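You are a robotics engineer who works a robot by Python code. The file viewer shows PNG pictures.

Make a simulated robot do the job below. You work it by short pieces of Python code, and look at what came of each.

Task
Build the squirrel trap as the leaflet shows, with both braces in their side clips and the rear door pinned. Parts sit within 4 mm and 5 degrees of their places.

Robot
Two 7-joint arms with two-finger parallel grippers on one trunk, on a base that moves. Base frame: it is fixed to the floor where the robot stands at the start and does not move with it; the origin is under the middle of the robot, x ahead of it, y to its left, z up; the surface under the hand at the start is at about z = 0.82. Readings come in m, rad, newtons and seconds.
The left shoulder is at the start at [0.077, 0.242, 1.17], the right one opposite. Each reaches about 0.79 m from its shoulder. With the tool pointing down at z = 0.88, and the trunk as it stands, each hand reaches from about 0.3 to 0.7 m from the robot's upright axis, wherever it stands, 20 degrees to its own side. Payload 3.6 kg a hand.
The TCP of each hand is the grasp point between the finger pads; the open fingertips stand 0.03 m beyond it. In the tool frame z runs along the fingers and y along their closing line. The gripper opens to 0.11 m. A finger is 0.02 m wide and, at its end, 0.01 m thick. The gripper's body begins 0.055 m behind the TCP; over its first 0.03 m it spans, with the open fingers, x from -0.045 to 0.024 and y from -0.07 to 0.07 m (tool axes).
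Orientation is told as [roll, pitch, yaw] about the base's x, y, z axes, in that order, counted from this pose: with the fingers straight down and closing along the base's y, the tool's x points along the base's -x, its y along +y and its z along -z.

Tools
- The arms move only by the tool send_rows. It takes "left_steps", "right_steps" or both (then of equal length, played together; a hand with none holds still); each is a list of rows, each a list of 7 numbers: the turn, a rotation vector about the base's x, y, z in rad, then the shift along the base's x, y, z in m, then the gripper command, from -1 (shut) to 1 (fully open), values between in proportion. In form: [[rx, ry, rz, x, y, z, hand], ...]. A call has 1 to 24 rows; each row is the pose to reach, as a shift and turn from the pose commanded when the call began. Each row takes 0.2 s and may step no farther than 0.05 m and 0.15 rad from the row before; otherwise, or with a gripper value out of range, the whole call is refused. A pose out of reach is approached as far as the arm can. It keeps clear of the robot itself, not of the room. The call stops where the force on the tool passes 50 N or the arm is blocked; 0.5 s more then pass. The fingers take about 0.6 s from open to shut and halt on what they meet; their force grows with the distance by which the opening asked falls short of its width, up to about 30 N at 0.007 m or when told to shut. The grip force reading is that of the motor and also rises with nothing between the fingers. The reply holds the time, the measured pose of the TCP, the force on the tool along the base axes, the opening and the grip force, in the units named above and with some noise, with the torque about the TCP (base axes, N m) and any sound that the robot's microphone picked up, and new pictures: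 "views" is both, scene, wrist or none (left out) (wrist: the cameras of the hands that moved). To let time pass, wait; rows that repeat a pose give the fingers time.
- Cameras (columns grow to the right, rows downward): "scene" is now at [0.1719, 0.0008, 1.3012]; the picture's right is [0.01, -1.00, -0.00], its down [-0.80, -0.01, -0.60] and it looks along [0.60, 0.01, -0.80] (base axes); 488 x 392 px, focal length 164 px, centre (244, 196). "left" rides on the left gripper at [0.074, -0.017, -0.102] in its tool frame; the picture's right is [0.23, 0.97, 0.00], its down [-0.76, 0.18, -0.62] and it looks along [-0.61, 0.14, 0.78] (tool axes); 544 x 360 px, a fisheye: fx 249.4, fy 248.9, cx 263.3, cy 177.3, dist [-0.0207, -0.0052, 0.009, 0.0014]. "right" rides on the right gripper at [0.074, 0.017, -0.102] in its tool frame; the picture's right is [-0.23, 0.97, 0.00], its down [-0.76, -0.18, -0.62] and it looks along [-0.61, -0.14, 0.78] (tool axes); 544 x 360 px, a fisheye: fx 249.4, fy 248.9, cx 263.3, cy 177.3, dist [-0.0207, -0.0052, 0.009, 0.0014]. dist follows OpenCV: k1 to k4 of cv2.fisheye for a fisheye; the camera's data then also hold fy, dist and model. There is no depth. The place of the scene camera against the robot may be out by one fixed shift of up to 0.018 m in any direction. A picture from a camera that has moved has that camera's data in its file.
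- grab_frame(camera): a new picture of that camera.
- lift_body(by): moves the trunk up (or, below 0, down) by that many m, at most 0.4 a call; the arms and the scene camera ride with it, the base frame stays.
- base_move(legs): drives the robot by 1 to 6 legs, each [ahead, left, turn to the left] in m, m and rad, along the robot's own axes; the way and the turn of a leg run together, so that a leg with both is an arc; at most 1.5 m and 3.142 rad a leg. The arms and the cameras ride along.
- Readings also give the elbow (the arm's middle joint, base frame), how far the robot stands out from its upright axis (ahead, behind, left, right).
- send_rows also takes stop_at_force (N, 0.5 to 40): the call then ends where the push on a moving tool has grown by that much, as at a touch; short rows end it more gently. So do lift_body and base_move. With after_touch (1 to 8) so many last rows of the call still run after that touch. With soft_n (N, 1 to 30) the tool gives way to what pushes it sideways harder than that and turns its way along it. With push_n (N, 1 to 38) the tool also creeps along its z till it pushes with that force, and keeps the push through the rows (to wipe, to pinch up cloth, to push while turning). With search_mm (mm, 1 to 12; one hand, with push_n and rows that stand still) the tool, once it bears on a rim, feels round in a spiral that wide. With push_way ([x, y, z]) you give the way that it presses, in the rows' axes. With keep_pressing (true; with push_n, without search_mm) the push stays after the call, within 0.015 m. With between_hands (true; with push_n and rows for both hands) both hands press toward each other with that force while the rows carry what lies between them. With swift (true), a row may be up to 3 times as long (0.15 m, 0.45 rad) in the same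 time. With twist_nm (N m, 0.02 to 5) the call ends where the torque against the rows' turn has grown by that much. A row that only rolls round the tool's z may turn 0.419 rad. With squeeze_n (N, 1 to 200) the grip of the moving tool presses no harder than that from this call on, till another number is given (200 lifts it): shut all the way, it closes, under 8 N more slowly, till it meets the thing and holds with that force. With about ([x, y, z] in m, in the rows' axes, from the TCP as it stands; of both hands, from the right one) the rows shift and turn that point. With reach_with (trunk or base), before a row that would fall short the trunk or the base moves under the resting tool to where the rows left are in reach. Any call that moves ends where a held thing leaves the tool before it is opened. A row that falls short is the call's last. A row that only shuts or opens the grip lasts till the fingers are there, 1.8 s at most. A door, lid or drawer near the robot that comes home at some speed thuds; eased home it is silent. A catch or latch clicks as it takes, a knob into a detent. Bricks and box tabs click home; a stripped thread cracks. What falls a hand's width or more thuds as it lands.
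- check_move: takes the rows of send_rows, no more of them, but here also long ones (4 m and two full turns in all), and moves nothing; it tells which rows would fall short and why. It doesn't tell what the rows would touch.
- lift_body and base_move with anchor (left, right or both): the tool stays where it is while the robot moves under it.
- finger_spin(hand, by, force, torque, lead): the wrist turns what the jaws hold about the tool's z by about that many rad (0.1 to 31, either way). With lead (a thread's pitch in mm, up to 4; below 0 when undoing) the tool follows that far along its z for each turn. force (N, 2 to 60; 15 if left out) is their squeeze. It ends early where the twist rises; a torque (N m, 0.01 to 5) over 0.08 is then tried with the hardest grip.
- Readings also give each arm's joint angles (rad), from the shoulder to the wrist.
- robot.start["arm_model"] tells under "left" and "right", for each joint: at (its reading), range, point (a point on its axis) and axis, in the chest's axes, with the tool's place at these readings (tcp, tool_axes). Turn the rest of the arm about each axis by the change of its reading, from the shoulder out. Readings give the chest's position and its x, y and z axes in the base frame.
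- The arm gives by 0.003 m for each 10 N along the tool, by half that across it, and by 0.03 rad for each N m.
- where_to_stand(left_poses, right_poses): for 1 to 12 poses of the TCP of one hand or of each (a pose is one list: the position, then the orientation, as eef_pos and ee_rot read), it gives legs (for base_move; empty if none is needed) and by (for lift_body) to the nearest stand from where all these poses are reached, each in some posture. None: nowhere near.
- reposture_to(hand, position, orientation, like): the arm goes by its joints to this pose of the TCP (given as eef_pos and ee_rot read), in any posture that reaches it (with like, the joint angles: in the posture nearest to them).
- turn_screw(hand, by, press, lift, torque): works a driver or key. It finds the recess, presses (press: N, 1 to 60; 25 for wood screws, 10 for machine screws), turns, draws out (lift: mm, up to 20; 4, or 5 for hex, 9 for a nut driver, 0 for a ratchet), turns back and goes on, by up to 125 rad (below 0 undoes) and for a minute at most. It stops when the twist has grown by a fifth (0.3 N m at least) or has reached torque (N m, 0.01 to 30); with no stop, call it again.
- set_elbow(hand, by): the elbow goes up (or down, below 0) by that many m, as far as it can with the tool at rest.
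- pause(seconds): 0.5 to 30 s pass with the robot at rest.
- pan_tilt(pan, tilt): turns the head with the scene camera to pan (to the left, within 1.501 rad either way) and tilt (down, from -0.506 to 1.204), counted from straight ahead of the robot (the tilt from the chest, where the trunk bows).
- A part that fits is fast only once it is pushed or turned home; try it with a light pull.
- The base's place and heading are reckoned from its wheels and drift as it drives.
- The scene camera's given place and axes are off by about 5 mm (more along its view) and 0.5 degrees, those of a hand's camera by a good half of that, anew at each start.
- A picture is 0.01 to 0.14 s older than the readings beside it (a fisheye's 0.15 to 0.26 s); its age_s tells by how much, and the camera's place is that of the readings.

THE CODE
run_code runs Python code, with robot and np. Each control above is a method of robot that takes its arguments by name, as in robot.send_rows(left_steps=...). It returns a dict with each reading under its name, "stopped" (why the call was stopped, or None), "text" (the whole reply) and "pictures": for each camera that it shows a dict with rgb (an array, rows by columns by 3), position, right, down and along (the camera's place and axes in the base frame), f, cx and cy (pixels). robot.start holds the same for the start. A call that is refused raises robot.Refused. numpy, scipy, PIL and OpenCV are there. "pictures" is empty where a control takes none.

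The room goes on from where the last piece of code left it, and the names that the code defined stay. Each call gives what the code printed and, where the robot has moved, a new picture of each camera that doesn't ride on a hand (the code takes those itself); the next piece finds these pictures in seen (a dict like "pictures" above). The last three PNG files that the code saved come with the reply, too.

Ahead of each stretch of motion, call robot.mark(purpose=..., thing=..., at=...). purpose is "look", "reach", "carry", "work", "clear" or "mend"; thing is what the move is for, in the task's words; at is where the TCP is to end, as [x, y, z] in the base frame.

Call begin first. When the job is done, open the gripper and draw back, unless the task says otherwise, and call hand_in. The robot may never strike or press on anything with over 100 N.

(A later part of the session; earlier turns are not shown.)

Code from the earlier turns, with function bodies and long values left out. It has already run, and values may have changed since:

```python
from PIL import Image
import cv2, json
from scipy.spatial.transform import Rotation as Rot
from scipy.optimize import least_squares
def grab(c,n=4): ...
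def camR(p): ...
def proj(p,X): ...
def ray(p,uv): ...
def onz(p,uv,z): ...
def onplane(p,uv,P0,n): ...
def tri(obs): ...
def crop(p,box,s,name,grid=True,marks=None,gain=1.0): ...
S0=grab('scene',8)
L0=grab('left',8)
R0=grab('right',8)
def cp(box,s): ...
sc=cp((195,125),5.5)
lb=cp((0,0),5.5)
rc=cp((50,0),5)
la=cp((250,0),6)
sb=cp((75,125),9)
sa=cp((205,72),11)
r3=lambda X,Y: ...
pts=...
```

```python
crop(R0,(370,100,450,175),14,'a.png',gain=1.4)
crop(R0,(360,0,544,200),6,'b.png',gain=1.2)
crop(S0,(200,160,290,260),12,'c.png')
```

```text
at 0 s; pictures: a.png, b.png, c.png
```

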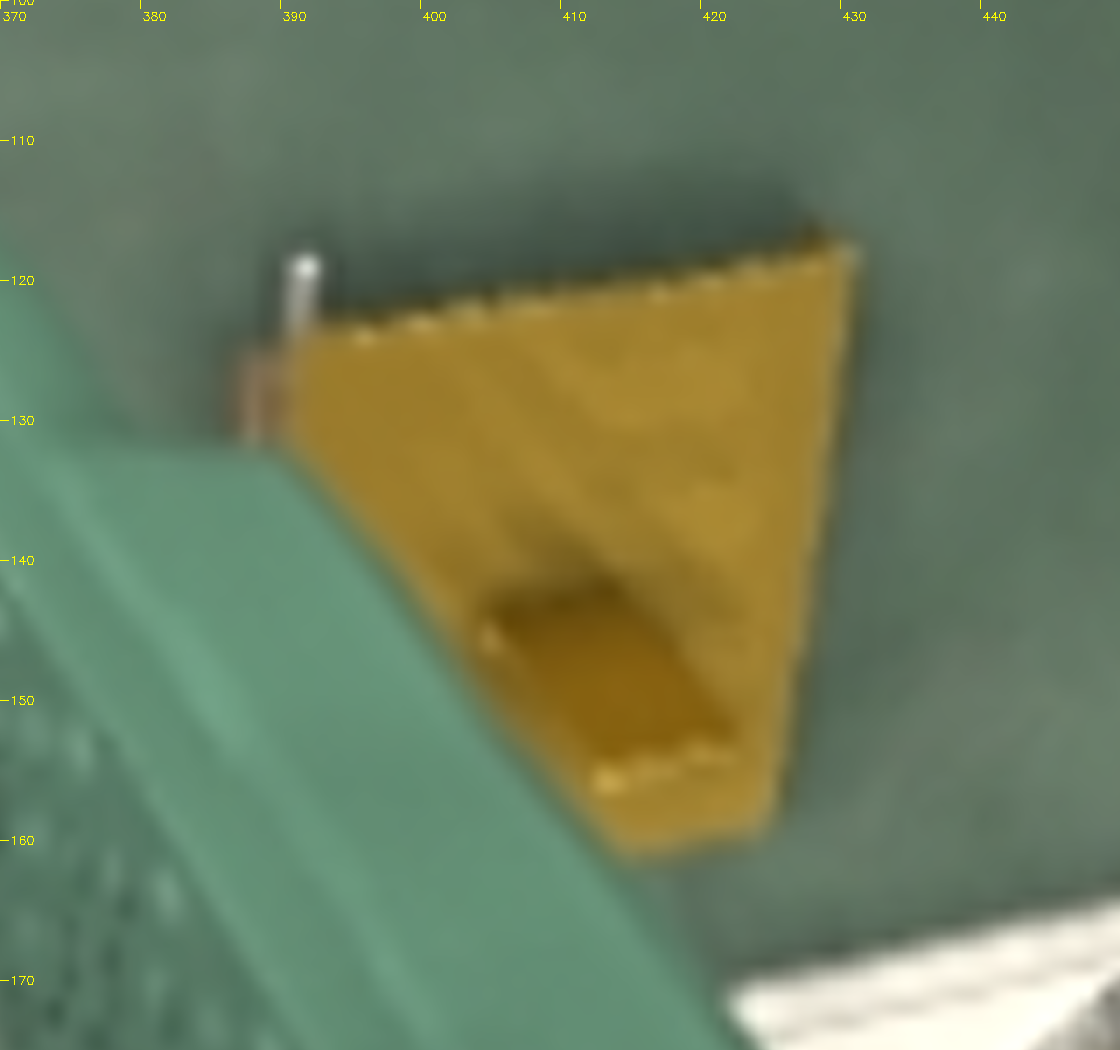

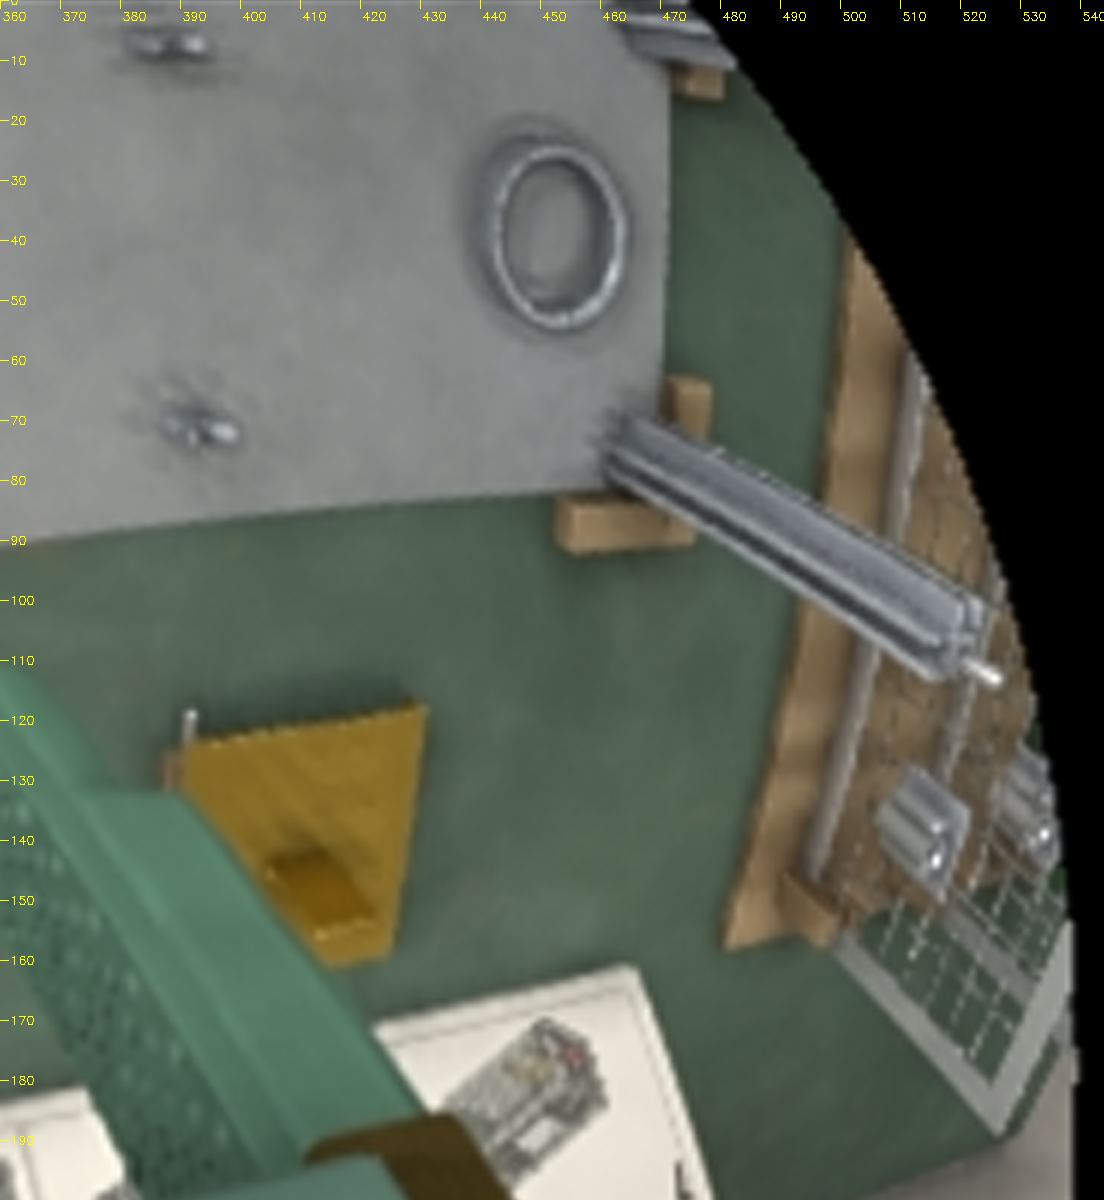

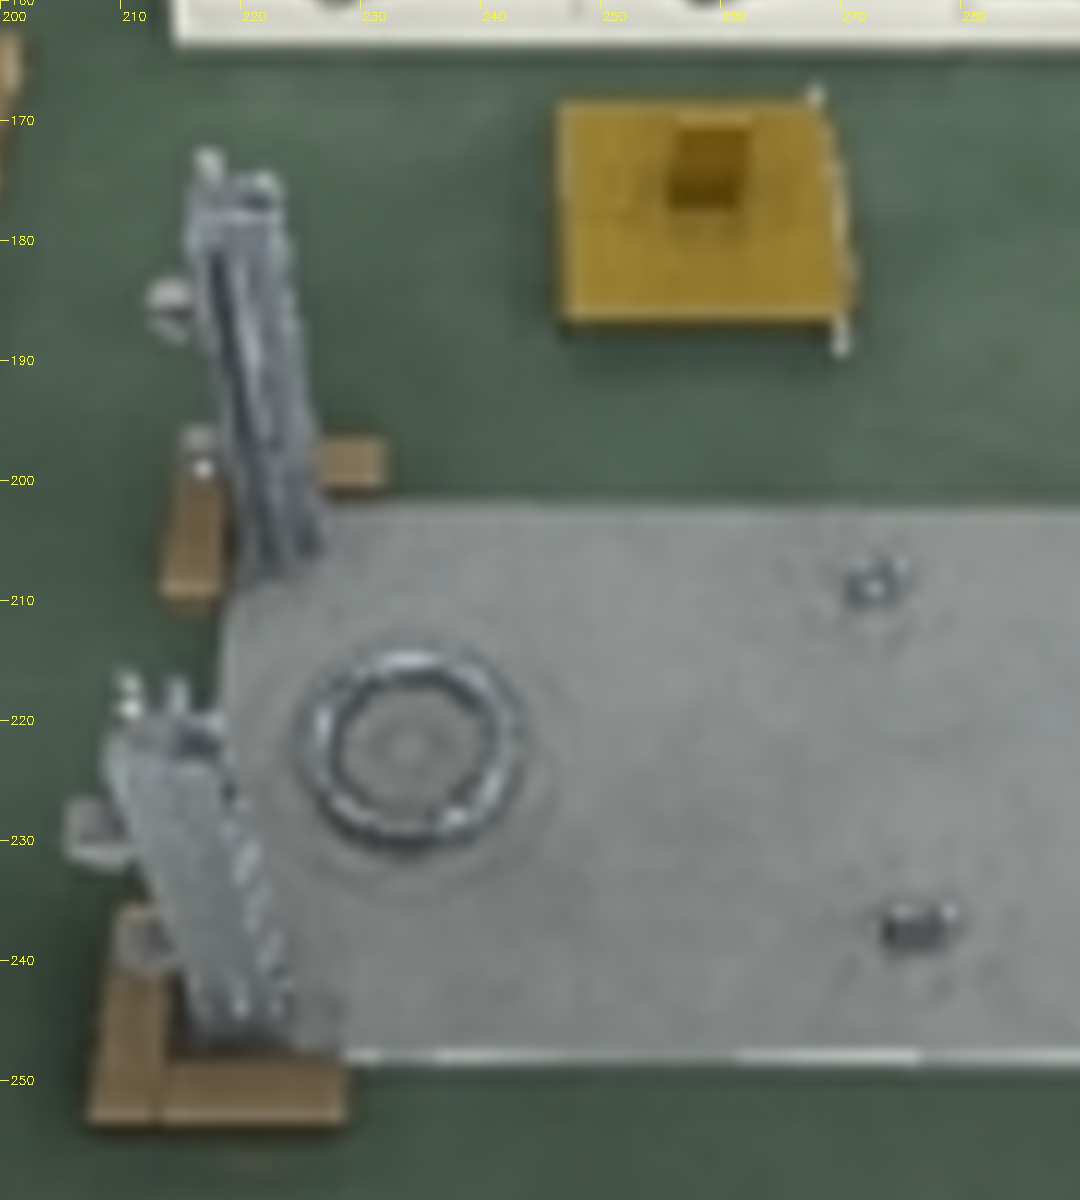

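```python
R00=np.diag([-1.,1,-1])
def rpy2R(r): return Rot.from_euler('xyz',r).as_matrix()@R00
def R2rpy(R): return Rot.from_matrix(R@R00).as_euler('xyz')
def Ry(yaw,pitch=0,roll=0): return rpy2R(np.radians([roll,pitch,yaw]))
CAL={'scene':np.zeros(6),'left':np.zeros(6),'right':np.zeros(6)}
S0['cam']='scene';L0['cam']='left';R0['cam']='right'
def adj(p,c):
    q=dict(p); Rm=camR(p)
    q['position']=p['position']+c[:3]@Rm
    R2=Rot.from_rotvec(c[3:6]).as_matrix().T@Rm
    q['right'],q['down'],q['along']=R2
    return q
def ba0():
    keys=[k for k in pts if len(pts[k])>1]
    X0=np.array([tri(pts[k])[0] for k in keys])
    def f(x):
        c={'scene':x[:6],'left':x[6:12],'right':x[12:18]}; X=x[18:].reshape(-1,3); r=[]
        cams={n:adj(p,c[n]) for n,p in [('scene',S0),('left',L0),('right',R0)]}
        for k,Xk in zip(keys,X):
            for p,uv in pts[k]: r+=list((proj(cams[p['cam']],Xk)-uv)/0.4)
        r+=list(x[:3]/0.012)+list(x[3:6]/0.009)+list(x[6:9]/0.0025)+list(x[9:12]/0.005)+list(x[12:15]/0.0025)+list(x[15:18]/0.005)
        return np.array(r)
    s=least_squares(f,np.r_[np.zeros(18),X0.ravel()],loss='soft_l1')
    print(s.x[:18].reshape(3,6),np.std(s.fun))
    for k,X in zip(keys,s.x[18:].reshape(-1,3)): print(k,X)
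    return s.x
x=ba0()
CAL={'scene':x[:6],'left':x[6:12],'right':x[12:18]}
r=robot.grab_frame(camera='left'); print(r.keys()); print(r['text'])
```

```text
[[-0.0009  0.0098 -0.0027 -0.0029 -0.0008  0.0004]
 [-0.0003  0.0004  0.0029  0.0008  0.0039 -0.0038]
 [-0.0003 -0.0001 -0.0025 -0.0021  0.0001  0.0038]] 0.5007459252505219
pegFR [ 0.478  -0.2619  0.979 ]
pegFL [0.4767 0.0766 0.9787]
pegNR [ 0.3383 -0.2625  0.9792]
ring [0.4074 0.0354 0.8299]
bearF [ 0.4582 -0.0909  0.834 ]
bearN [ 0.3564 -0.0921  0.8344]
trNL [ 0.554  -0.0046  0.8314]
trFL [ 0.6491 -0.0048  0.832 ]
trAxN [ 0.5453 -0.0924  0.83  ]
leafBL [0.6855 0.1311 0.8247]
leafBR [ 0.6883 -0.2889  0.8247]
leafTR [ 0.8381 -0.2874  1.0844]
leafTL [0.8337 0.1309 1.0871]
cuprim [ 0.4131 -0.6315  0.8586]
pinNL [ 0.3103 -0.3539  0.8381]
pinNR [ 0.3099 -0.413   0.8375]
pinFL [ 0.47   -0.3527  0.8378]
pinFR [ 0.4682 -0.412   0.8385]
br1N [ 0.5303 -0.3583  0.9408]
br2N [ 0.5293 -0.4069  0.9426]
br1F [ 0.6884 -0.3556  0.9417]
roofNL [ 0.4886 -0.5836  0.8226]
roofNR [ 0.5209 -0.7063  0.8352]
s1N [0.3438 0.2114 0.9739]
s1F [0.667  0.2157 0.9704]
s2N [0.3428 0.2901 0.973 ]
s2F [0.665  0.2949 0.9707]
rdN [0.351  0.3706 0.9728]
rdF [0.476  0.3736 0.9712]
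gdN [0.5308 0.3733 0.973 ]
clip1N [0.4162 0.2067 0.9039]
clip1F [0.5957 0.2076 0.903 ]
dict_keys(['stopped', 'text', 'taken', 'pictures'])
taken
at 0 s; pictures: none, as the robot has not moved
```

```python
from scipy.interpolate import PchipInterpolator, CubicSpline
from scipy.spatial.transform import Slerp
ST=dict(robot.start)
CMD={h:[np.array(ST[h+'_eef_pos'],float),rpy2R(ST[h+'_ee_rot']),1.0] for h in ['left','right']}
MOUNT={'left':(np.array([0.074,-0.017,-0.102]),None),'right':(np.array([0.074,0.017,-0.102]),None)}
for h,p in [('left',L0),('right',R0)]:
    Rt=rpy2R(ST[h+'_ee_rot']); MOUNT[h]=((p['position']-np.array(ST[h+'_eef_pos']))@Rt, camR(p)@Rt)
    print(MOUNT[h])
def simcam(h,P,R):
    p=dict(L0 if h=='left' else R0); p['position']=np.asarray(P)+R@MOUNT[h][0]
    p['right'],p['down'],p['along']=MOUNT[h][1]@R.T
    return p
def g_of(w): return float(np.clip(w/0.11*2-1,-1,1))
def plan(h,wps,v=0.04,w=0.13,ease=True,start=None,nmin=1):
    # wps: list of (P,R or None,grip or None); smooth path through them -> list of absolute poses
    P0,R0_,g0=start if start is not None else CMD[h]
    Ps=[np.array(P0)];Rs=[R0_];gs=[g0]
    for P,R,g in wps:
        Ps.append(np.array(P,float) if P is not None else Ps[-1]);Rs.append(R if R is not None else Rs[-1]);gs.append(g if g is not None else gs[-1])
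    t=[0]
    for i in range(1,len(Ps)):
        d=max(np.linalg.norm(Ps[i]-Ps[i-1])/v,Rot.from_matrix(Rs[i]@Rs[i-1].T).magnitude()/w,0.05)
        t.append(t[-1]+d)
    t=np.array(t); fp=PchipInterpolator(t,np.array(Ps)); sl=Slerp(t,Rot.from_matrix(np.array(Rs)))
    tt=np.linspace(0,t[-1],1000); PP=fp(tt); RR=sl(tt)
    ds=np.maximum(np.maximum(np.linalg.norm(np.diff(PP,axis=0),axis=1)/v,(RR[1:]*RR[:-1].inv()).magnitude()/w),1e-6)
    s=np.r_[0,np.cumsum(ds)]; L=s[-1]
    n=max(nmin,int(np.ceil(L+(1.5 if ease else 0))))
    wt=np.ones(n)
    if ease and n>=4: wt[0]=0.5;wt[-1]=0.35;wt[-2]=0.75
    u=np.cumsum(wt)/wt.sum()*L
    tu=np.clip(np.interp(u,s,tt),0,t[-1]); tu[-1]=t[-1]
    return [(fp(a),sl(a).as_matrix(),float(np.interp(a,t,gs))) for a in tu]
def rows_of(h,poses,base=None):
    P0,R0_,_=base if base is not None else CMD[h]
    return [[*map(float,Rot.from_matrix(R@R0_.T).as_rotvec()),*map(float,P-P0),float(g)] for P,R,g in poses]
def show(r,h):
    print(f"t={r['time_s']} {h} P={np.array(r[h+'_eef_pos'])} rpy={np.degrees(r[h+'_ee_rot']).round(2)} F={r[h+'_force']} T={r[h+'_ft_torque']} open={r[h+'_opening']} gf={r[h+'_grip_force']} q={r[h+'_joint angles']} stopped={r['stopped']}")
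    ex=[l for l in r['text'].split('\n') if not any(l.startswith(k) for k in ['time_s','left_','right_','trunk travel','robot x','stands out','chest','head pan'])]
    if ex: print('  |',' | '.join(ex))
def send(h,poses,quiet=False,**kw):
    global ST
    n=len(poses); k=int(np.ceil(n/24)); sz=int(np.ceil(n/k))
    for i in range(0,n,sz):
        ch=poses[i:i+sz]
        r=robot.send_rows(**{h+'_steps':rows_of(h,ch)},views='none',**kw); ST=r
        if r['stopped']:
            CMD[h]=[np.array(r[h+'_eef_pos'],float),rpy2R(r[h+'_ee_rot']),ch[-1][2]]; break
        CMD[h]=[np.array(ch[-1][0]),ch[-1][1],ch[-1][2]]
    if not quiet: show(r,h)
    return r
def go(h,wps,v=0.04,w=0.13,hold=0,ease=True,nmin=1,**kw):
    ps=plan(h,wps,v,w,ease=ease,nmin=nmin); ps+= [ps[-1]]*hold
    return send(h,ps,**kw)
def chk(h,wps):
    ps=plan(h,wps,0.04,0.13)
    if len(ps)>24: ps=[ps[i] for i in np.linspace(0,len(ps)-1,24).round().astype(int)]
    r=robot.check_move(**{h+'_steps':rows_of(h,ps)}); print(r['text']); return r
LB=np.array([0.6855,0.131,0.8247]);LU=np.array([0.003,-0.42,0]);LV=np.array([0.149,0,0.261])
def simleaf(P,R,name):
    p=simcam('left',P,R); im=np.clip(L0['rgb'],0,255).astype(np.uint8).copy()
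    for a in [0,1/3,2/3,1]:
        for line in [[LB+LU*a+LV*b for b in np.linspace(0,.87,30)],[LB+LU*b+LV*a*.87 for b in np.linspace(0,1,30)]]:
            cv2.polylines(im,[proj(p,np.array(line)).astype(np.int32)],False,(255,0,0),1)
    print(p['position']); return im
ims=[simleaf([0.64,-0.04,1.03],Ry(0,-25),''),simleaf([0.63,-0.02,1.02],Ry(-15,-30),''),simleaf([0.65,-0.04,1.04],Ry(-15,-35),''),simleaf([0.62,-0.04,1.0],Ry(-15,-35),'')]
Image.fromarray(np.vstack([np.hstack(ims[:2]),np.hstack(ims[2:])])).save('a.png')
```

```text
(array([ 0.074 , -0.0169, -0.1021]), array([[ 0.2275,  0.9738, -0.0005],
       [-0.7634,  0.178 , -0.6209],
       [-0.6045,  0.1416,  0.7839]]))
(array([ 0.0742,  0.0179, -0.1021]), array([[-0.2273,  0.9738, -0.0015],
       [-0.7612, -0.1786, -0.6234],
       [-0.6074, -0.1406,  0.7819]]))
[ 0.5298 -0.0569  1.0913]
[ 0.5144 -0.0065  1.0714]
[ 0.5305 -0.0255  1.0812]
[ 0.5005 -0.0255  1.0412]
at 0 s; pictures: a.png
```

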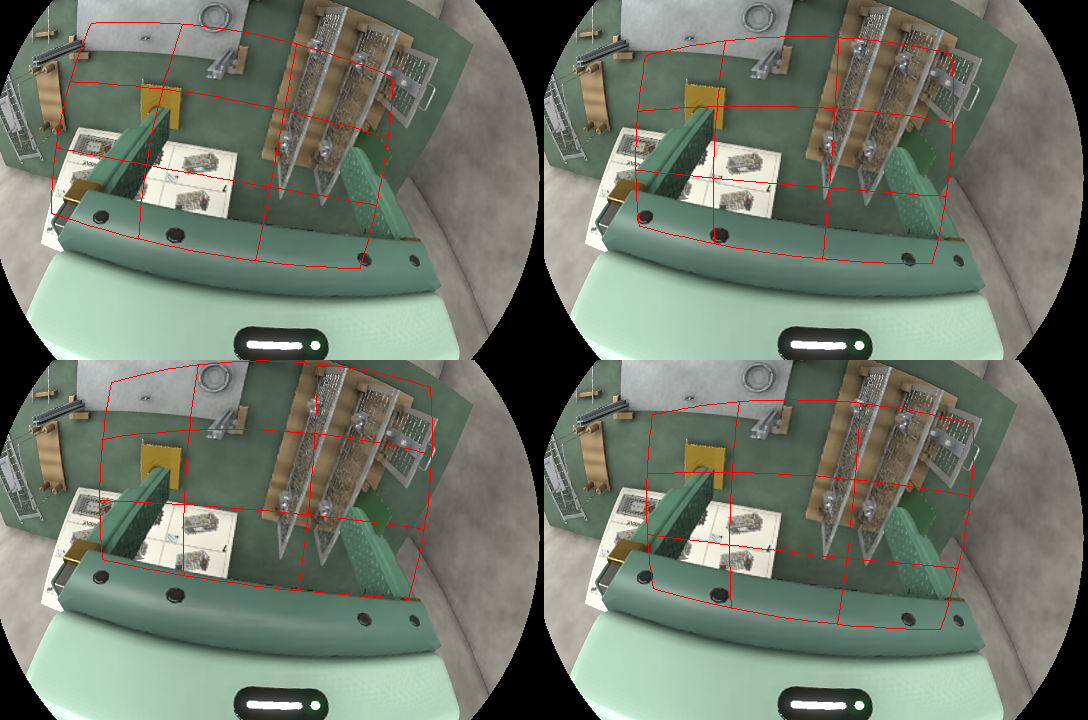

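```python
def ws(h,lst):
    r=robot.where_to_stand(**{h+'_poses':[[*map(float,P),*map(float,R2rpy(R))] for P,R in lst]}); print(h,r['text'])
print('L look+treadle'); chk('left',[([0.67,-0.03,1.01],Ry(-15,-32),1),([0.6,-0.055,0.93],Ry(-90),0),([0.6,-0.055,0.865],Ry(-90),0)])
print('R look+treadle'); chk('right',[([0.67,-0.08,1.01],Ry(0,-32),1),([0.6,-0.055,0.93],Ry(-90),0),([0.6,-0.055,0.865],Ry(-90),0)])
print('R cup'); chk('right',[([0.413,-0.63,0.95],Ry(-30),1),([0.413,-0.63,0.86],Ry(-30),1)])
print('R brace'); chk('right',[([0.61,-0.407,1.1],Ry(0),1),([0.61,-0.407,0.95],Ry(0),1)])
print('L green'); chk('left',[([0.593,0.373,1.15],Ry(0),1),([0.593,0.373,0.98],Ry(0),1)])
for uv in [sc(1055,168),sc(1178,268),sc(1100,290),sc(982,180),sc(1165,222),sc(1197,433),sc(1378,384)]: print(onz(adj(S0,CAL['scene']),uv,0.826))
```

```text
L look+treadle
left hand would fall short: row 22, 23 (row 22: joint 2 at its end (1 is at the shoulder); short by 0.024 m and 0.0 rad; the last pose is in reach with the trunk moved by -0.15 m; with reach_with the robot looks for a place from which the rows are in reach)
R look+treadle
every row is in reach
R cup
right hand would fall short: row 4, 5, 6, 7, 8, 9, 10, 11, 12, 13, 14 (row 4: joint 3, 7 at its end (1 is at the shoulder); short by 0.039 m and 0.035 rad; another posture of the arm reaches the last pose; with reach_with the robot looks for a place from which the rows are in reach)
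R brace
right hand would fall short: row 3, 4, 5, 6, 7, 8, 9, 10, 11 (row 3: joint 7 at its end (1 is at the shoulder); short by 0.03 m and 0.017 rad; another posture of the arm reaches the last pose; with reach_with the robot looks for a place from which the rows are in reach)
L green
every row is in reach
[ 0.7434 -0.6201  0.826 ]
[ 0.6326 -0.6526  0.826 ]
[ 0.6101 -0.5843  0.826 ]
[ 0.7283 -0.5551  0.826 ]
[ 0.6812 -0.6714  0.826 ]
[ 0.4873 -0.579   0.826 ]
[ 0.5275 -0.721   0.826 ]
at 0 s; pictures: scene
```

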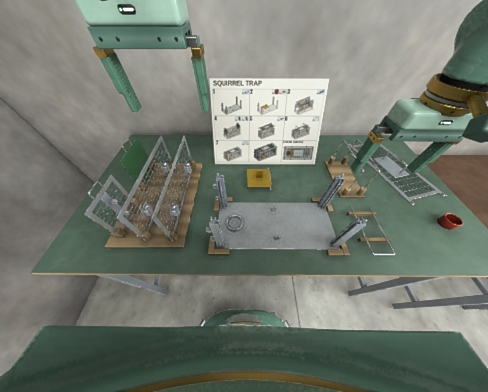

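```python
AM=robot.start['arm_model']
def chest(st=None):
    st=st or ST
    return np.array(st['chest position'],float),np.array(st['chest axes'],float).T
def _rot(a,t):
    K=np.array([[0,-a[2],a[1]],[a[2],0,-a[0]],[-a[1],a[0],0]]);return np.eye(3)+np.sin(t)*K+(1-np.cos(t))*K@K
AMn={h:dict(at=np.array(AM[h]['at']),ax=np.array([np.array(a)/np.linalg.norm(a) for a in AM[h]['axis']]),pt=np.array(AM[h]['point']),tcp=np.array(AM[h]['tcp']),R=np.array(AM[h]['tool_axes']).T,rg=np.array(AM[h]['range'])) for h in AM}
def fk(h,q,ch=None,full=False):
    m=AMn[h]; c,C=ch or chest(); R=C.copy(); t=c.copy(); A=[];Pp=[]
    for i in range(7):
        A.append(R@m['ax'][i]);Pp.append(R@m['pt'][i]+t)
        Ri=_rot(m['ax'][i],q[i]-m['at'][i]); t=t+R@(m['pt'][i]-Ri@m['pt'][i]); R=R@Ri
    P=R@m['tcp']+t; RR=R@m['R']
    if full: return P,RR,np.array(A),np.array(Pp)
    return P,RR
def ik(h,P,R,q0,ch=None,it=80,cen=0.0):
    q=np.array(q0,float); rg=AMn[h]['rg']; mid=rg.mean(1); hw=(rg[:,1]-rg[:,0])/2
    for k in range(it):
        p,r,A,Pp=fk(h,q,ch,True)
        e=np.r_[np.asarray(P)-p,0.3*Rot.from_matrix(R@r.T).as_rotvec()]
        J=np.vstack([np.cross(A,p-Pp).T,0.3*A.T])
        Jp=J.T@np.linalg.inv(J@J.T+1e-4*np.eye(6)); dq=Jp@e
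        if cen and k<it-12: dq+=(np.eye(7)-Jp@J)@(-cen*((q-mid)/hw)**7)
        dq*=min(1,0.3/max(np.abs(dq).max(),1e-9)); q=np.clip(q+dq,rg[:,0],rg[:,1])
        if not cen and np.linalg.norm(e)<1e-4: break
    return q,np.linalg.norm(e),np.minimum(q-rg[:,0],rg[:,1]-q).min()
for h in AM:
    p,r=fk(h,ST[h+'_joint angles']); print(p,np.degrees(R2rpy(r)))
def sols(h,P,R,ch=None,n=24):
    rg=AMn[h]['rg']; rs=np.random.RandomState(0); out=[]
    for i in range(n):
        q,e,m=ik(h,P,R,rs.uniform(rg[:,0],rg[:,1]),ch,cen=0.3)
        if e<1e-3 and not any(np.abs(q-o[0]).max()<0.5 for o in out): out.append((q,m))
    out.sort(key=lambda o:-o[1])
    for q,m in out[:4]: print('   ',q.round(2),round(m,2),'elbow',fk(h,q,ch,True)[3][3].round(2))
    return out
for nm,h,P,R in [('R start','right',ST['right_eef_pos'],Ry(0)),('L start','left',ST['left_eef_pos'],Ry(0)),('cup','right',[.413,-.63,.865],Ry(-135)),('ring','right',[.407,.035,.87],Ry(-90)),('near side','left',[.338,-.093,.97],Ry(-90)),('near side up','left',[.338,-.093,1.12],Ry(-90)),('far side','left',[.477,-.093,.97],Ry(-90)),('far side+','left',[.477,-.093,.97],Ry(90)),('front','left',[.407,-.262,.98],Ry(0)),('roof','right',[.67,-.6,.88],Ry(-180))]:
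    print(nm); sols(h,P,R)
```

```text
[0.4521 0.1341 1.1887] [ 0.0572 -0.0406  0.0281]
[ 0.417  -0.2894  1.0821] [-0.0262  0.0059  0.0888]
R start
    [-0.5   2.17  0.79  2.06  2.51 -1.66  1.36] 0.36 elbow [ 0.21 -0.49  1.31]
    [ 2.18  1.1  -1.77  2.06  2.53 -2.04  1.64] 0.33 elbow [ 0.23 -0.51  1.24]
    [-0.46  2.2   0.74  2.06 -1.6   1.63 -2.79] 0.22 elbow [ 0.21 -0.48  1.32]
    [ 2.31  1.08 -1.92  2.06 -1.89  1.95 -2.84] 0.16 elbow [ 0.23 -0.5   1.26]
L start
    [ 2.39  0.54 -1.78  1.68 -1.68  2.03 -2.72] 0.28 elbow [0.3  0.38 1.34]
cup
    [ 1.43  1.41 -1.61  1.21 -1.92  1.47 -1.42] 0.94 elbow [ 0.15 -0.55  1.15]
    [ 0.97  1.39 -1.03  1.21 -2.08  1.58 -1.46] 0.78 elbow [ 0.15 -0.54  1.13]
    [ 1.3   0.25  1.45  1.21 -0.44 -2.    1.59] 0.66 elbow [ 0.35 -0.35  1.05]
    [ 1.73  0.32  1.99  1.21  1.02  1.4  -2.68] 0.32 elbow [ 0.37 -0.36  1.16]
ring
    [ 1.7   0.08 -1.89  1.68 -2.07  1.49 -0.39] 0.48 elbow [ 0.39 -0.24  1.15]
    [ 1.34  0.12 -1.49  1.68  1.85 -2.   -2.52] 0.48 elbow [ 0.37 -0.25  1.05]
near side
    [ 1.64 -0.06 -1.53  1.77 -2.32  2.01  2.74] 0.26 elbow [0.39 0.19 1.14]
near side up
    [ 2.16 -0.05 -1.51  1.67 -1.76  1.9   2.69] 0.31 elbow [0.36 0.2  1.3 ]
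    [ 2.01 -0.07 -1.37  1.67  2.6  -2.12  0.95] 0.27 elbow [0.37 0.19 1.26]
far side
    [ 1.82 -0.11 -1.73  1.24 -1.97  1.74  2.38] 0.29 elbow [0.38 0.18 1.19]
far side+
    [ 1.85 -0.11 -1.77  1.24 -1.9   1.69 -0.75] 0.29 elbow [0.38 0.18 1.2 ]
    [ 1.52 -0.12 -1.31  1.24  2.05 -2.21 -2.62] 0.28 elbow [0.38 0.17 1.11]
front
roof
at 0 s; pictures: none, as the robot has not moved
```

```python
def Rt(yaw,tilt=0):
    # tilt>0: fingers lean toward the camera side (tool +x)
    return Ry(yaw)@Rot.from_euler('y',tilt,degrees=True).as_matrix()
Rc=Rt(-110,20); print(Rc[:,2])
cup=np.array([0.413,-0.6315,0.848]); G=cup-0.02*Rc[:,2]
chk('right',[(G+[0,0,0.08],Rc,g_of(0.075)),(G,Rc,None)])
Rp=Rt(-90,20); Gp=np.array([0.4074,0.0354,0.85])-0.02*Rp[:,2]
chk('right',[(G+[0,0,0.08],Rc,g_of(0.075)),(G,Rc,None),([0.41,-0.4,1.03],None,None),([0.41,-0.15,1.03],Rp,None),(Gp+[0,0,0.05],Rp,None),(Gp,Rp,None)])
```

```text
[ 0.117   0.3214 -0.9397]
every row is in reach
every row is in reach
at 0 s; pictures: scene
```

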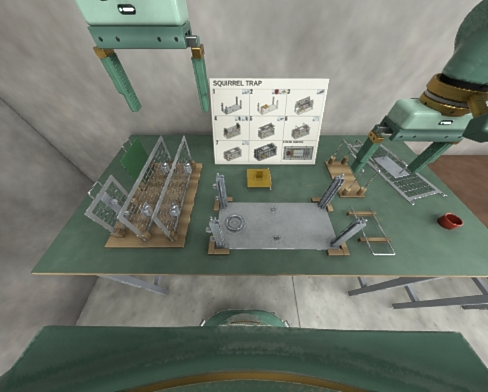

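```python
V={'S0':S0,'L0':L0,'R0':R0}
def snap(c,name,n=5):
    robot.grab_frame(camera=c)
    p=grab(c,n); p['cam']=c; p['name']=name; p['st']=ST; V[name]=p; return p
def A(p):
    if isinstance(p,str): p=V[p]
    return adj(p,p.get('cal',CAL[p['cam']]))
def full(p,name,s=2.6,marks=None,gain=1.0):
    p=A(p); h,w=p['rgb'].shape[:2]
    return crop(p,(0,0,w,h if p['cam']=='scene' else 260),s,name,marks=marks,gain=gain)
robot.mark(purpose='reach',thing='bait cup',at=[float(a) for a in G])
r=go('right',[(G+[0,0,0.08],Rc,g_of(0.075))])
print(r['text'])
p=snap('right','R1'); full('R1','a.png',marks=[[0.413,-0.6315,0.8586]])
```

```text
t=4.2 right P=[ 0.4104 -0.6379  0.9467] rpy=[  -0.06   19.82 -110.12] F=[-0.5, 0.4, -0.4] T=[-0.04, -0.03, -0.03] open=0.0749 gf=0.0 q=[1.6, 1.45, -1.585, 1.007, -1.717, 1.789, -2.264] stopped=None
  | right joints allow a turn about the tool's z of: [5.236, -0.698]
time_s: 4.2
left_eef_pos: [0.4537, 0.1336, 1.1886]
left_ee_rot: [0.001, -0.001, 0.0]
left_force: [0.1, 0.2, 0.7]
left_ft_torque: [-0.01, 0.01, 0.0]
left_opening: 0.1099
left_grip_force: 0.0
left_joint angles: [2.361, 0.55, -1.737, 1.688, 2.822, -2.073, 1.826]
left_elbow: [0.3069, 0.3804, 1.3311]
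right_eef_pos: [0.4104, -0.6379, 0.9467]
right_ee_rot: [-0.001, 0.346, -1.922]
right_force: [-0.5, 0.4, -0.4]
right_ft_torque: [-0.04, -0.03, -0.03]
right_opening: 0.0749
right_grip_force: 0.0
right_joint angles: [1.6, 1.45, -1.585, 1.007, -1.717, 1.789, -2.264]
right_elbow: [0.1448, -0.5454, 1.1568]
right joints allow a turn about the tool's z of: [5.236, -0.698]
trunk travel left (down, up): [-0.287, 0.477]
robot x, y, heading: [0.0008, -0.0009, 0.0]
stands out: [0.508, 0.27, 0.448, 0.75]
chest position: [0.0575, -0.0007, 1.1733]
chest axes: [[0.9871, 0.0, -0.1602], [0.0, 1.0, 0.0002], [0.1602, -0.0002, 0.9871]]
head pan, tilt: [0.01, 0.925]
at 4 s; pictures: scene, a.png
```

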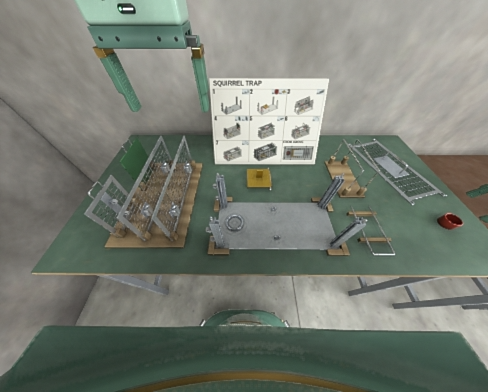

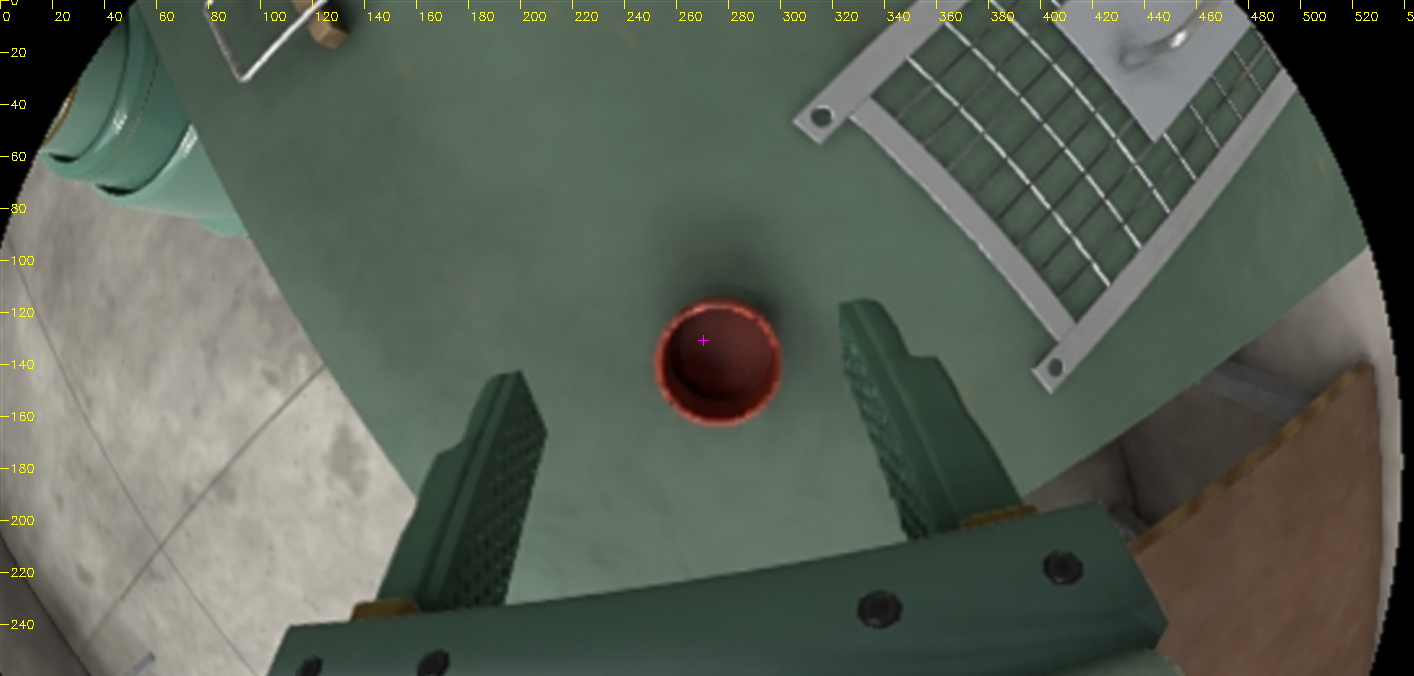

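```python
def tiles(items,name,half=14,s=10,cols=5,gain=1.0):
    # items: (view,(u,v),label): zoomed tiles centred at (u,v)
    T=[]
    for it in items:
        p=V[it[0]];u,v=it[1]
        im=crop(p,(u-half,v-half,u+half,v+half),s,None,grid=False,gain=gain)
        im=cv2.resize(im,(2*half*s,2*half*s)) if im.shape[0]!=2*half*s or im.shape[1]!=2*half*s else im
        c=half*s
        for d in [(1,0),(-1,0),(0,1),(0,-1)]: cv2.line(im,(c+d[0]*6,c+d[1]*6),(c+d[0]*16,c+d[1]*16),(255,0,255),1)
        im[c,c]=(255,0,255)
        cv2.putText(im,f"{it[0]} {it[2]} {u:.1f},{v:.1f}",(3,12),0,0.42,(255,255,0),1); cv2.rectangle(im,(0,0),(2*c-1,2*c-1),(0,0,0),1)
        T.append(im)
    while len(T)%cols: T.append(np.zeros_like(T[0]))
    Image.fromarray(np.vstack([np.hstack(T[i:i+cols]) for i in range(0,len(T),cols)])).save(name)
def toolpose(p):
    h=p['cam']; st=p['st']; return np.array(st[h+'_eef_pos']),rpy2R(st[h+'_ee_rot'])
for n in ['S0','L0','R0']: V[n]['st']=robot.start; V[n]['name']=n
def tproj(n,Xt):
    p=V[n]; P,R=toolpose(p); return proj(A(p),P+np.asarray(Xt)@R.T)
it=[]
for n in ['R0','R1','L0']:
    o=V[n]['st'][V[n]['cam']+'_opening']/2
    for sy in [-1,1]:
        for sx in [1,-1]: it.append((n,tproj(n,[sx*0.01,sy*o,0.03]),f'{sx}{sy}'))
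tiles(it,'a.png',cols=4,gain=1.5,half=16)
print(tri([(A('R0'),rc(132,648)),(A('R1'),(276.2,139.2))]))
print(tri([(A('R0'),rc(132,648)),(A('R1'),(276.2,139.2)),(A('S0'),sc(1422,512))]))
```

```text
(array([ 0.4135, -0.6409,  0.851 ]), [array([-0.41, -0.36]), array([ 0.78, -0.97])])
(array([ 0.4145, -0.6399,  0.8526]), [array([-0.32,  0.35]), array([ 1.05, -2.22]), array([0.59, 0.62])])
at 4 s; pictures: a.png
```

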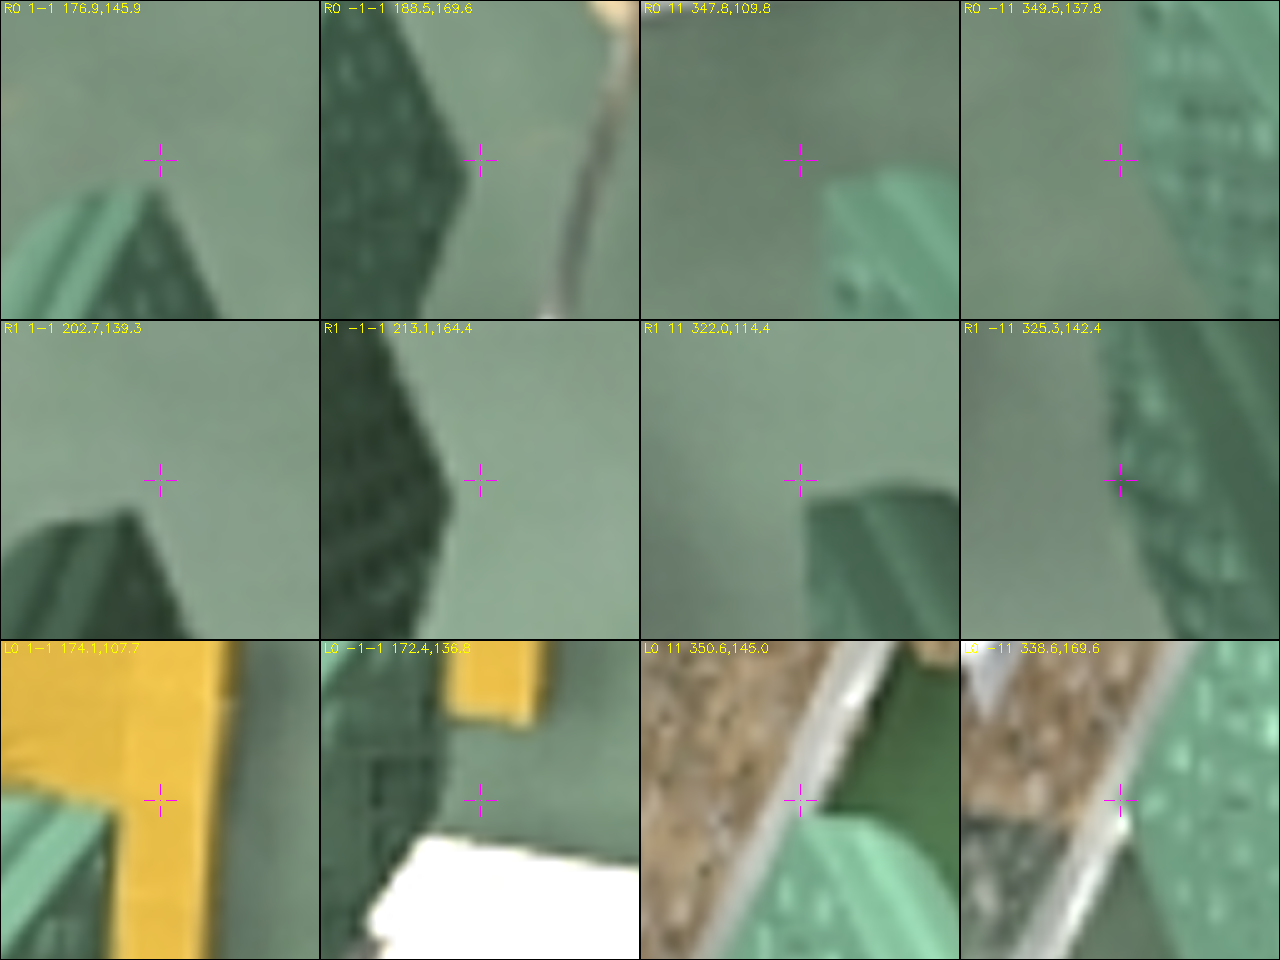

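```python
for i in range(4):
    p=robot.grab_frame(camera='right')['pictures']['right']; print(p['position'],p['right'],p['along'],p['age_s'])
for n in ['R0','R1','L0']:
    p=V[n];P,R=toolpose(p); print(n,(p['position']-P)@R); print(camR(p)@R)
print(robot.start['pictures'].keys())
```

```text
[ 0.438  -0.6109  1.0678] [ 0.842  -0.5341 -0.0764] [-0.236  -0.2373 -0.9424] 0.23
[ 0.438  -0.6109  1.0678] [ 0.842  -0.5341 -0.0764] [-0.236  -0.2373 -0.9424] 0.23
[ 0.438  -0.6109  1.0678] [ 0.842  -0.5341 -0.0764] [-0.236  -0.2373 -0.9424] 0.23
[ 0.438  -0.6109  1.0678] [ 0.842  -0.5341 -0.0764] [-0.236  -0.2373 -0.9424] 0.23
R0 [ 0.0742  0.0179 -0.1021]
[[-0.2273  0.9738 -0.0015]
 [-0.7612 -0.1786 -0.6234]
 [-0.6074 -0.1406  0.7819]]
R1 [ 0.0739  0.0165 -0.1021]
[[-0.2252  0.9743 -0.001 ]
 [-0.7633 -0.177  -0.6213]
 [-0.6055 -0.1392  0.7835]]
L0 [ 0.074  -0.0169 -0.1021]
[[ 0.2275  0.9738 -0.0005]
 [-0.7634  0.178  -0.6209]
 [-0.6045  0.1416  0.7839]]
dict_keys(['scene', 'right', 'left'])
at 4 s; pictures: none, as the robot has not moved
```

```python
def nomM(s):
    r=np.array([-s*0.2265,0.974,0]);r/=np.linalg.norm(r);a=np.array([-0.6053,-s*0.1408,0.7834]);a-=r*(a@r);a/=np.linalg.norm(a)
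    return np.array([0.074,s*0.0171,-0.102]),np.array([r,np.cross(a,r),a])
MOUNT={'left':nomM(-1),'right':nomM(1)}
def toolpose(p):
    if isinstance(p,str): p=V[p]
    t,M=MOUNT[p['cam']]; R=camR(p).T@M
    return p['position']-R@t,R
OBS={}
for k,o in pts.items():
    OBS[k]={p['name']:uv for p,uv in o}
FOBS=[('R0',1,-1,(176.3,148.7)),('R0',-1,-1,(187.5,171.4)),('R0',1,1,(350.0,112.1)),('R1',1,-1,(200.1,142.3)),('R1',-1,-1,(210.6,166.6)),('R1',1,1,(322.4,116.6)),('L0',1,-1,(170.1,108.7)),('L0',1,1,(350.3,146.5))]
f26=cp((0,0),2.6)
OBS['cuprim']['R1']=(276.2,139.2)
del OBS['roofNL'],OBS['roofNR']
OBS['roofhNL']={'R0':rc(360,747),'R1':f26(822,117)}
OBS['roofhNR']={'R0':rc(196,884),'R1':f26(1056,367)}
OBS['pinNR']['R1']=f26(243,78)
PT={}
FING=np.array([0.01,0.03,0.0])
from scipy.sparse import lil_matrix
def ba(verbose=True,keys=None,extra=None):
    global FING
    keys=[k for k in (keys or OBS) if len(OBS[k])>1]
    X0=np.array([PT[k] if k in PT else tri([(A(n),uv) for n,uv in OBS[k].items()])[0] for k in keys])
    names=sorted({n for k in keys for n in OBS[k]}|{o[0] for o in FOBS})
    byv={n:([i for i,k in enumerate(keys) if n in OBS[k]],np.array([OBS[k][n] for k in keys if n in OBS[k]])) for n in names}
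    tp={n:toolpose(n) for n in names if V[n]['cam']!='scene'}
    def f(x):
        c={'scene':x[:6],'left':x[6:12],'right':x[12:18]}; X=x[21:].reshape(-1,3); r=[]
        cams={n:adj(V[n],c[V[n]['cam']]) for n in names}
        for n in names:
            if len(byv[n][0]): r.append(((proj(cams[n],X[byv[n][0]])-byv[n][1])/0.4).ravel())
        for n,sx,sy,uv in FOBS:
            P,R=tp[n]; o=V[n]['st'][V[n]['cam']+'_opening']/2
            r.append((proj(cams[n],P+R@np.array([sx*x[18],sy*(o+x[20]),x[19]]))-uv)/0.4)
        r+=[x[:3]/0.012,x[3:6]/0.009,x[6:9]/0.0025,x[9:12]/0.005,x[12:15]/0.0025,x[15:18]/0.005,(x[18:21]-[0.01,0.03,0])/0.0007]
        if extra: r.append(extra(dict(zip(keys,X))))
        return np.concatenate(r)
    s=least_squares(f,np.r_[CAL['scene'],CAL['left'],CAL['right'],FING,X0.ravel()],loss='soft_l1',x_scale=1e-3,max_nfev=40)
    x=s.x; CAL.update({'scene':x[:6],'left':x[6:12],'right':x[12:18]}); FING=x[18:21]
    PT.update(dict(zip(keys,x[21:].reshape(-1,3))))
    print(x[:18].reshape(3,6),FING,'rms',np.std(s.fun)*0.4)
    if verbose:
        for k in (keys if verbose is True else verbose):
            print(k,PT[k],' '.join(f"{n}:{(proj(A(n),PT[k])-uv)[0]:.1f},{(proj(A(n),PT[k])-uv)[1]:.1f}" for n,uv in OBS[k].items()))
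        print('fing',[tuple(np.round(tproj(n,[sx*FING[0],sy*(V[n]['st'][V[n]['cam']+'_opening']/2+FING[2]),FING[1]])-uv,1).tolist()) for n,sx,sy,uv in FOBS])
ba()
```

```text
[[-0.0028  0.0107 -0.0028 -0.0034  0.0008  0.0005]
 [ 0.0014 -0.0001  0.0034  0.0013  0.0029 -0.004 ]
 [ 0.0004 -0.0012 -0.0026 -0.002  -0.0011  0.0036]] [0.0098 0.0299 0.001 ] rms 0.20396403956528109
pegFR [ 0.4774 -0.2613  0.9781] S0:0.2,0.1 L0:0.0,0.2 R0:0.0,-0.1
pegFL [0.4762 0.0779 0.9774] S0:0.2,0.2 L0:0.1,-0.1 R0:0.0,0.2
pegNR [ 0.3374 -0.2617  0.9783] S0:-0.1,-0.2 R0:-0.1,-0.1
ring [0.4068 0.0365 0.8284] S0:0.3,-0.0 L0:0.2,-0.3 R0:-0.0,0.2
bearF [ 0.4576 -0.09    0.8326] S0:-0.0,-0.3 L0:0.1,-0.3 R0:-0.1,0.1
bearN [ 0.3556 -0.0912  0.8329] S0:-0.0,-0.0 R0:-0.0,-0.0
trNL [ 0.5536 -0.0037  0.8299] S0:-0.1,-0.1 L0:-0.0,-0.0 R0:-0.0,-0.0
trFL [ 0.649  -0.0039  0.8304] S0:0.4,-0.0 L0:-0.0,0.5 R0:0.1,-0.5
trAxN [ 0.5449 -0.0916  0.8286] S0:0.7,-0.3 L0:0.2,0.0 R0:0.0,-0.1
leafBL [0.6855 0.1322 0.823 ] S0:0.3,-0.0 L0:0.1,-0.1 R0:0.0,0.1
leafBR [ 0.688  -0.2886  0.8234] S0:-0.1,0.2 L0:0.1,-0.3 R0:-0.0,0.4
leafTR [ 0.8384 -0.2871  1.0834] S0:-0.0,0.1 L0:-0.1,0.1
leafTL [0.834  0.1321 1.0858] S0:0.0,-0.0 R0:-0.0,-0.0
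cuprim [ 0.4135 -0.6406  0.8503] S0:0.2,0.8 R0:-0.1,0.0 R1:0.1,-0.1
pinNL [ 0.3093 -0.3534  0.8369] S0:-0.5,-0.4 R0:-0.3,-0.2
pinNR [ 0.309  -0.4117  0.8384] S0:0.3,-0.2 R0:0.2,-0.0 R1:0.0,0.1
pinFL [ 0.4692 -0.3523  0.8367] S0:0.1,0.1 R0:0.0,0.1 L0:0.0,-0.1
pinFR [ 0.4674 -0.4117  0.8375] S0:0.0,-0.3 R0:-0.1,-0.6 L0:0.0,0.7
br1N [ 0.5298 -0.3579  0.9398] S0:-0.1,0.6 R0:0.0,0.2 L0:-0.1,-0.1
br2N [ 0.5285 -0.4064  0.9419] S0:0.0,0.0 R0:0.0,0.0
br1F [ 0.6883 -0.3555  0.9405] S0:-0.1,0.1 L0:-0.1,0.1
s1N [0.3432 0.2128 0.9728] S0:-0.4,0.1 L0:-0.2,0.0
s1F [0.667  0.2171 0.9689] S0:0.1,-0.1 L0:0.1,-0.0
s2N [0.3422 0.2916 0.9719] S0:0.1,-0.0 L0:0.1,-0.0
s2F [0.665  0.2965 0.9692] S0:-0.2,0.1 L0:-0.1,0.0
rdN [0.3505 0.3722 0.9717] S0:0.2,0.0 L0:0.2,0.0
rdF [0.4756 0.3751 0.9699] S0:-0.1,-0.0 L0:-0.1,-0.0
gdN [0.5304 0.3748 0.9717] S0:-0.3,0.0 L0:-0.2,-0.0
clip1N [0.4156 0.2081 0.9027] S0:-0.3,0.1 L0:-0.1,0.0
clip1F [0.5955 0.2089 0.9015] S0:-0.5,0.1 L0:-0.2,0.0
roofhNL [ 0.4947 -0.5838  0.823 ] R0:-0.0,-0.0 R1:0.0,-0.0
roofhNR [ 0.5322 -0.7168  0.8239] R0:0.1,0.2 R1:-0.1,0.1
fing [(-0.1, -0.3), (0.0, 0.1), (0.1, 0.0), (0.1, 0.1), (0.0, -0.1), (-0.2, 0.1), (0.0, 0.1), (0.0, -0.1)]
at 4 s; pictures: none, as the robot has not moved
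```

```python
cup=np.array([0.4135,-0.6406,0.8432]); G=cup-0.022*Rc[:,2]; print(G)
robot.mark(purpose='reach',thing='bait cup',at=[float(a) for a in G])
ps=plan('right',[(G+[0,0,0.03],Rc,g_of(0.065)),(G,Rc,g_of(0.06))],v=0.025)
ps+=[(G,Rc,g_of(0.03))]*3
r=send('right',ps)
p=snap('right','R2'); full('R2','a.png')
```

```text
[ 0.4109 -0.6477  0.8639]
t=7.3 right P=[ 0.4108 -0.6474  0.8642] rpy=[  -0.34   20.   -110.12] F=[0.9, 0.2, -0.7] T=[0.0, 0.0, 0.02] open=0.0428 gf=29.9 q=[1.459, 1.332, -1.742, 0.803, -1.414, 1.567, -2.363] stopped=None
  | right joints allow a turn about the tool's z of: [5.236, -0.524]
at 7 s; pictures: scene, a.png
```

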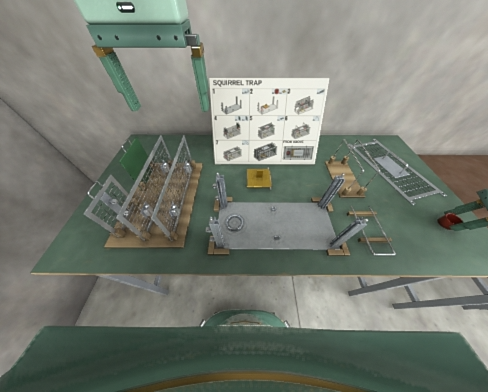

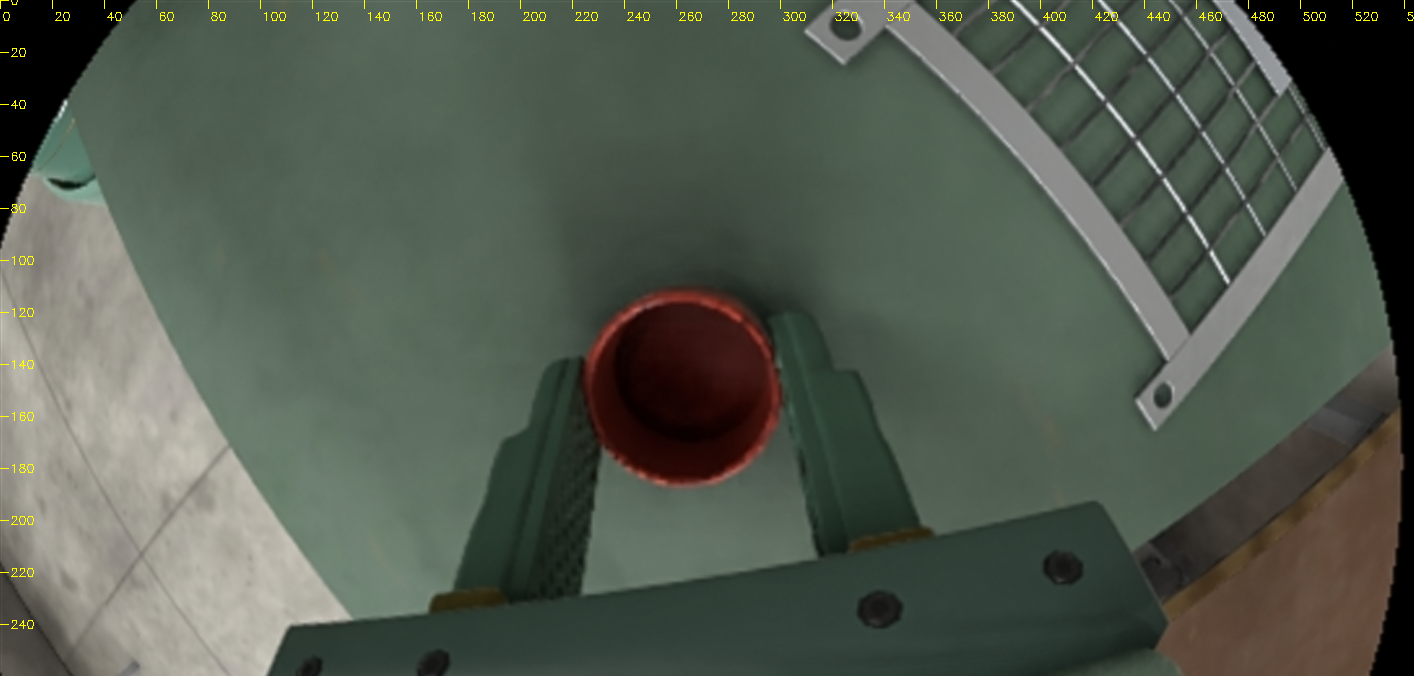

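```python
Gp=np.array([0.4068,0.0365,0.8455])-0.022*Rp[:,2]; print(Gp)
robot.mark(purpose='carry',thing='bait cup',at=[float(a) for a in Gp])
r=go('right',[(G+[0,0.02,0.07],None,None),([0.41,-0.42,1.0],None,None),([0.408,-0.2,1.01],Rp,None),([0.407,-0.025,0.96],Rp,None)],v=0.045)
p=snap('right','R3'); full('R3','a.png',marks=[PT['ring'],PT['bearF'],PT['bearN'],PT['pegFL']])
```

```text
[0.4068 0.029  0.8662]
t=11.2 right P=[ 0.4062 -0.0243  0.9607] rpy=[ -0.23  20.11 -90.3 ] F=[0.0, 0.6, -0.6] T=[0.0, -0.02, -0.02] open=0.0428 gf=30.3 q=[1.66, 0.536, -1.587, 2.046, -2.035, 1.422, -0.466] stopped=None
  | right joints allow a turn about the tool's z of: [4.014, -2.618]
at 11 s; pictures: scene, a.png
```

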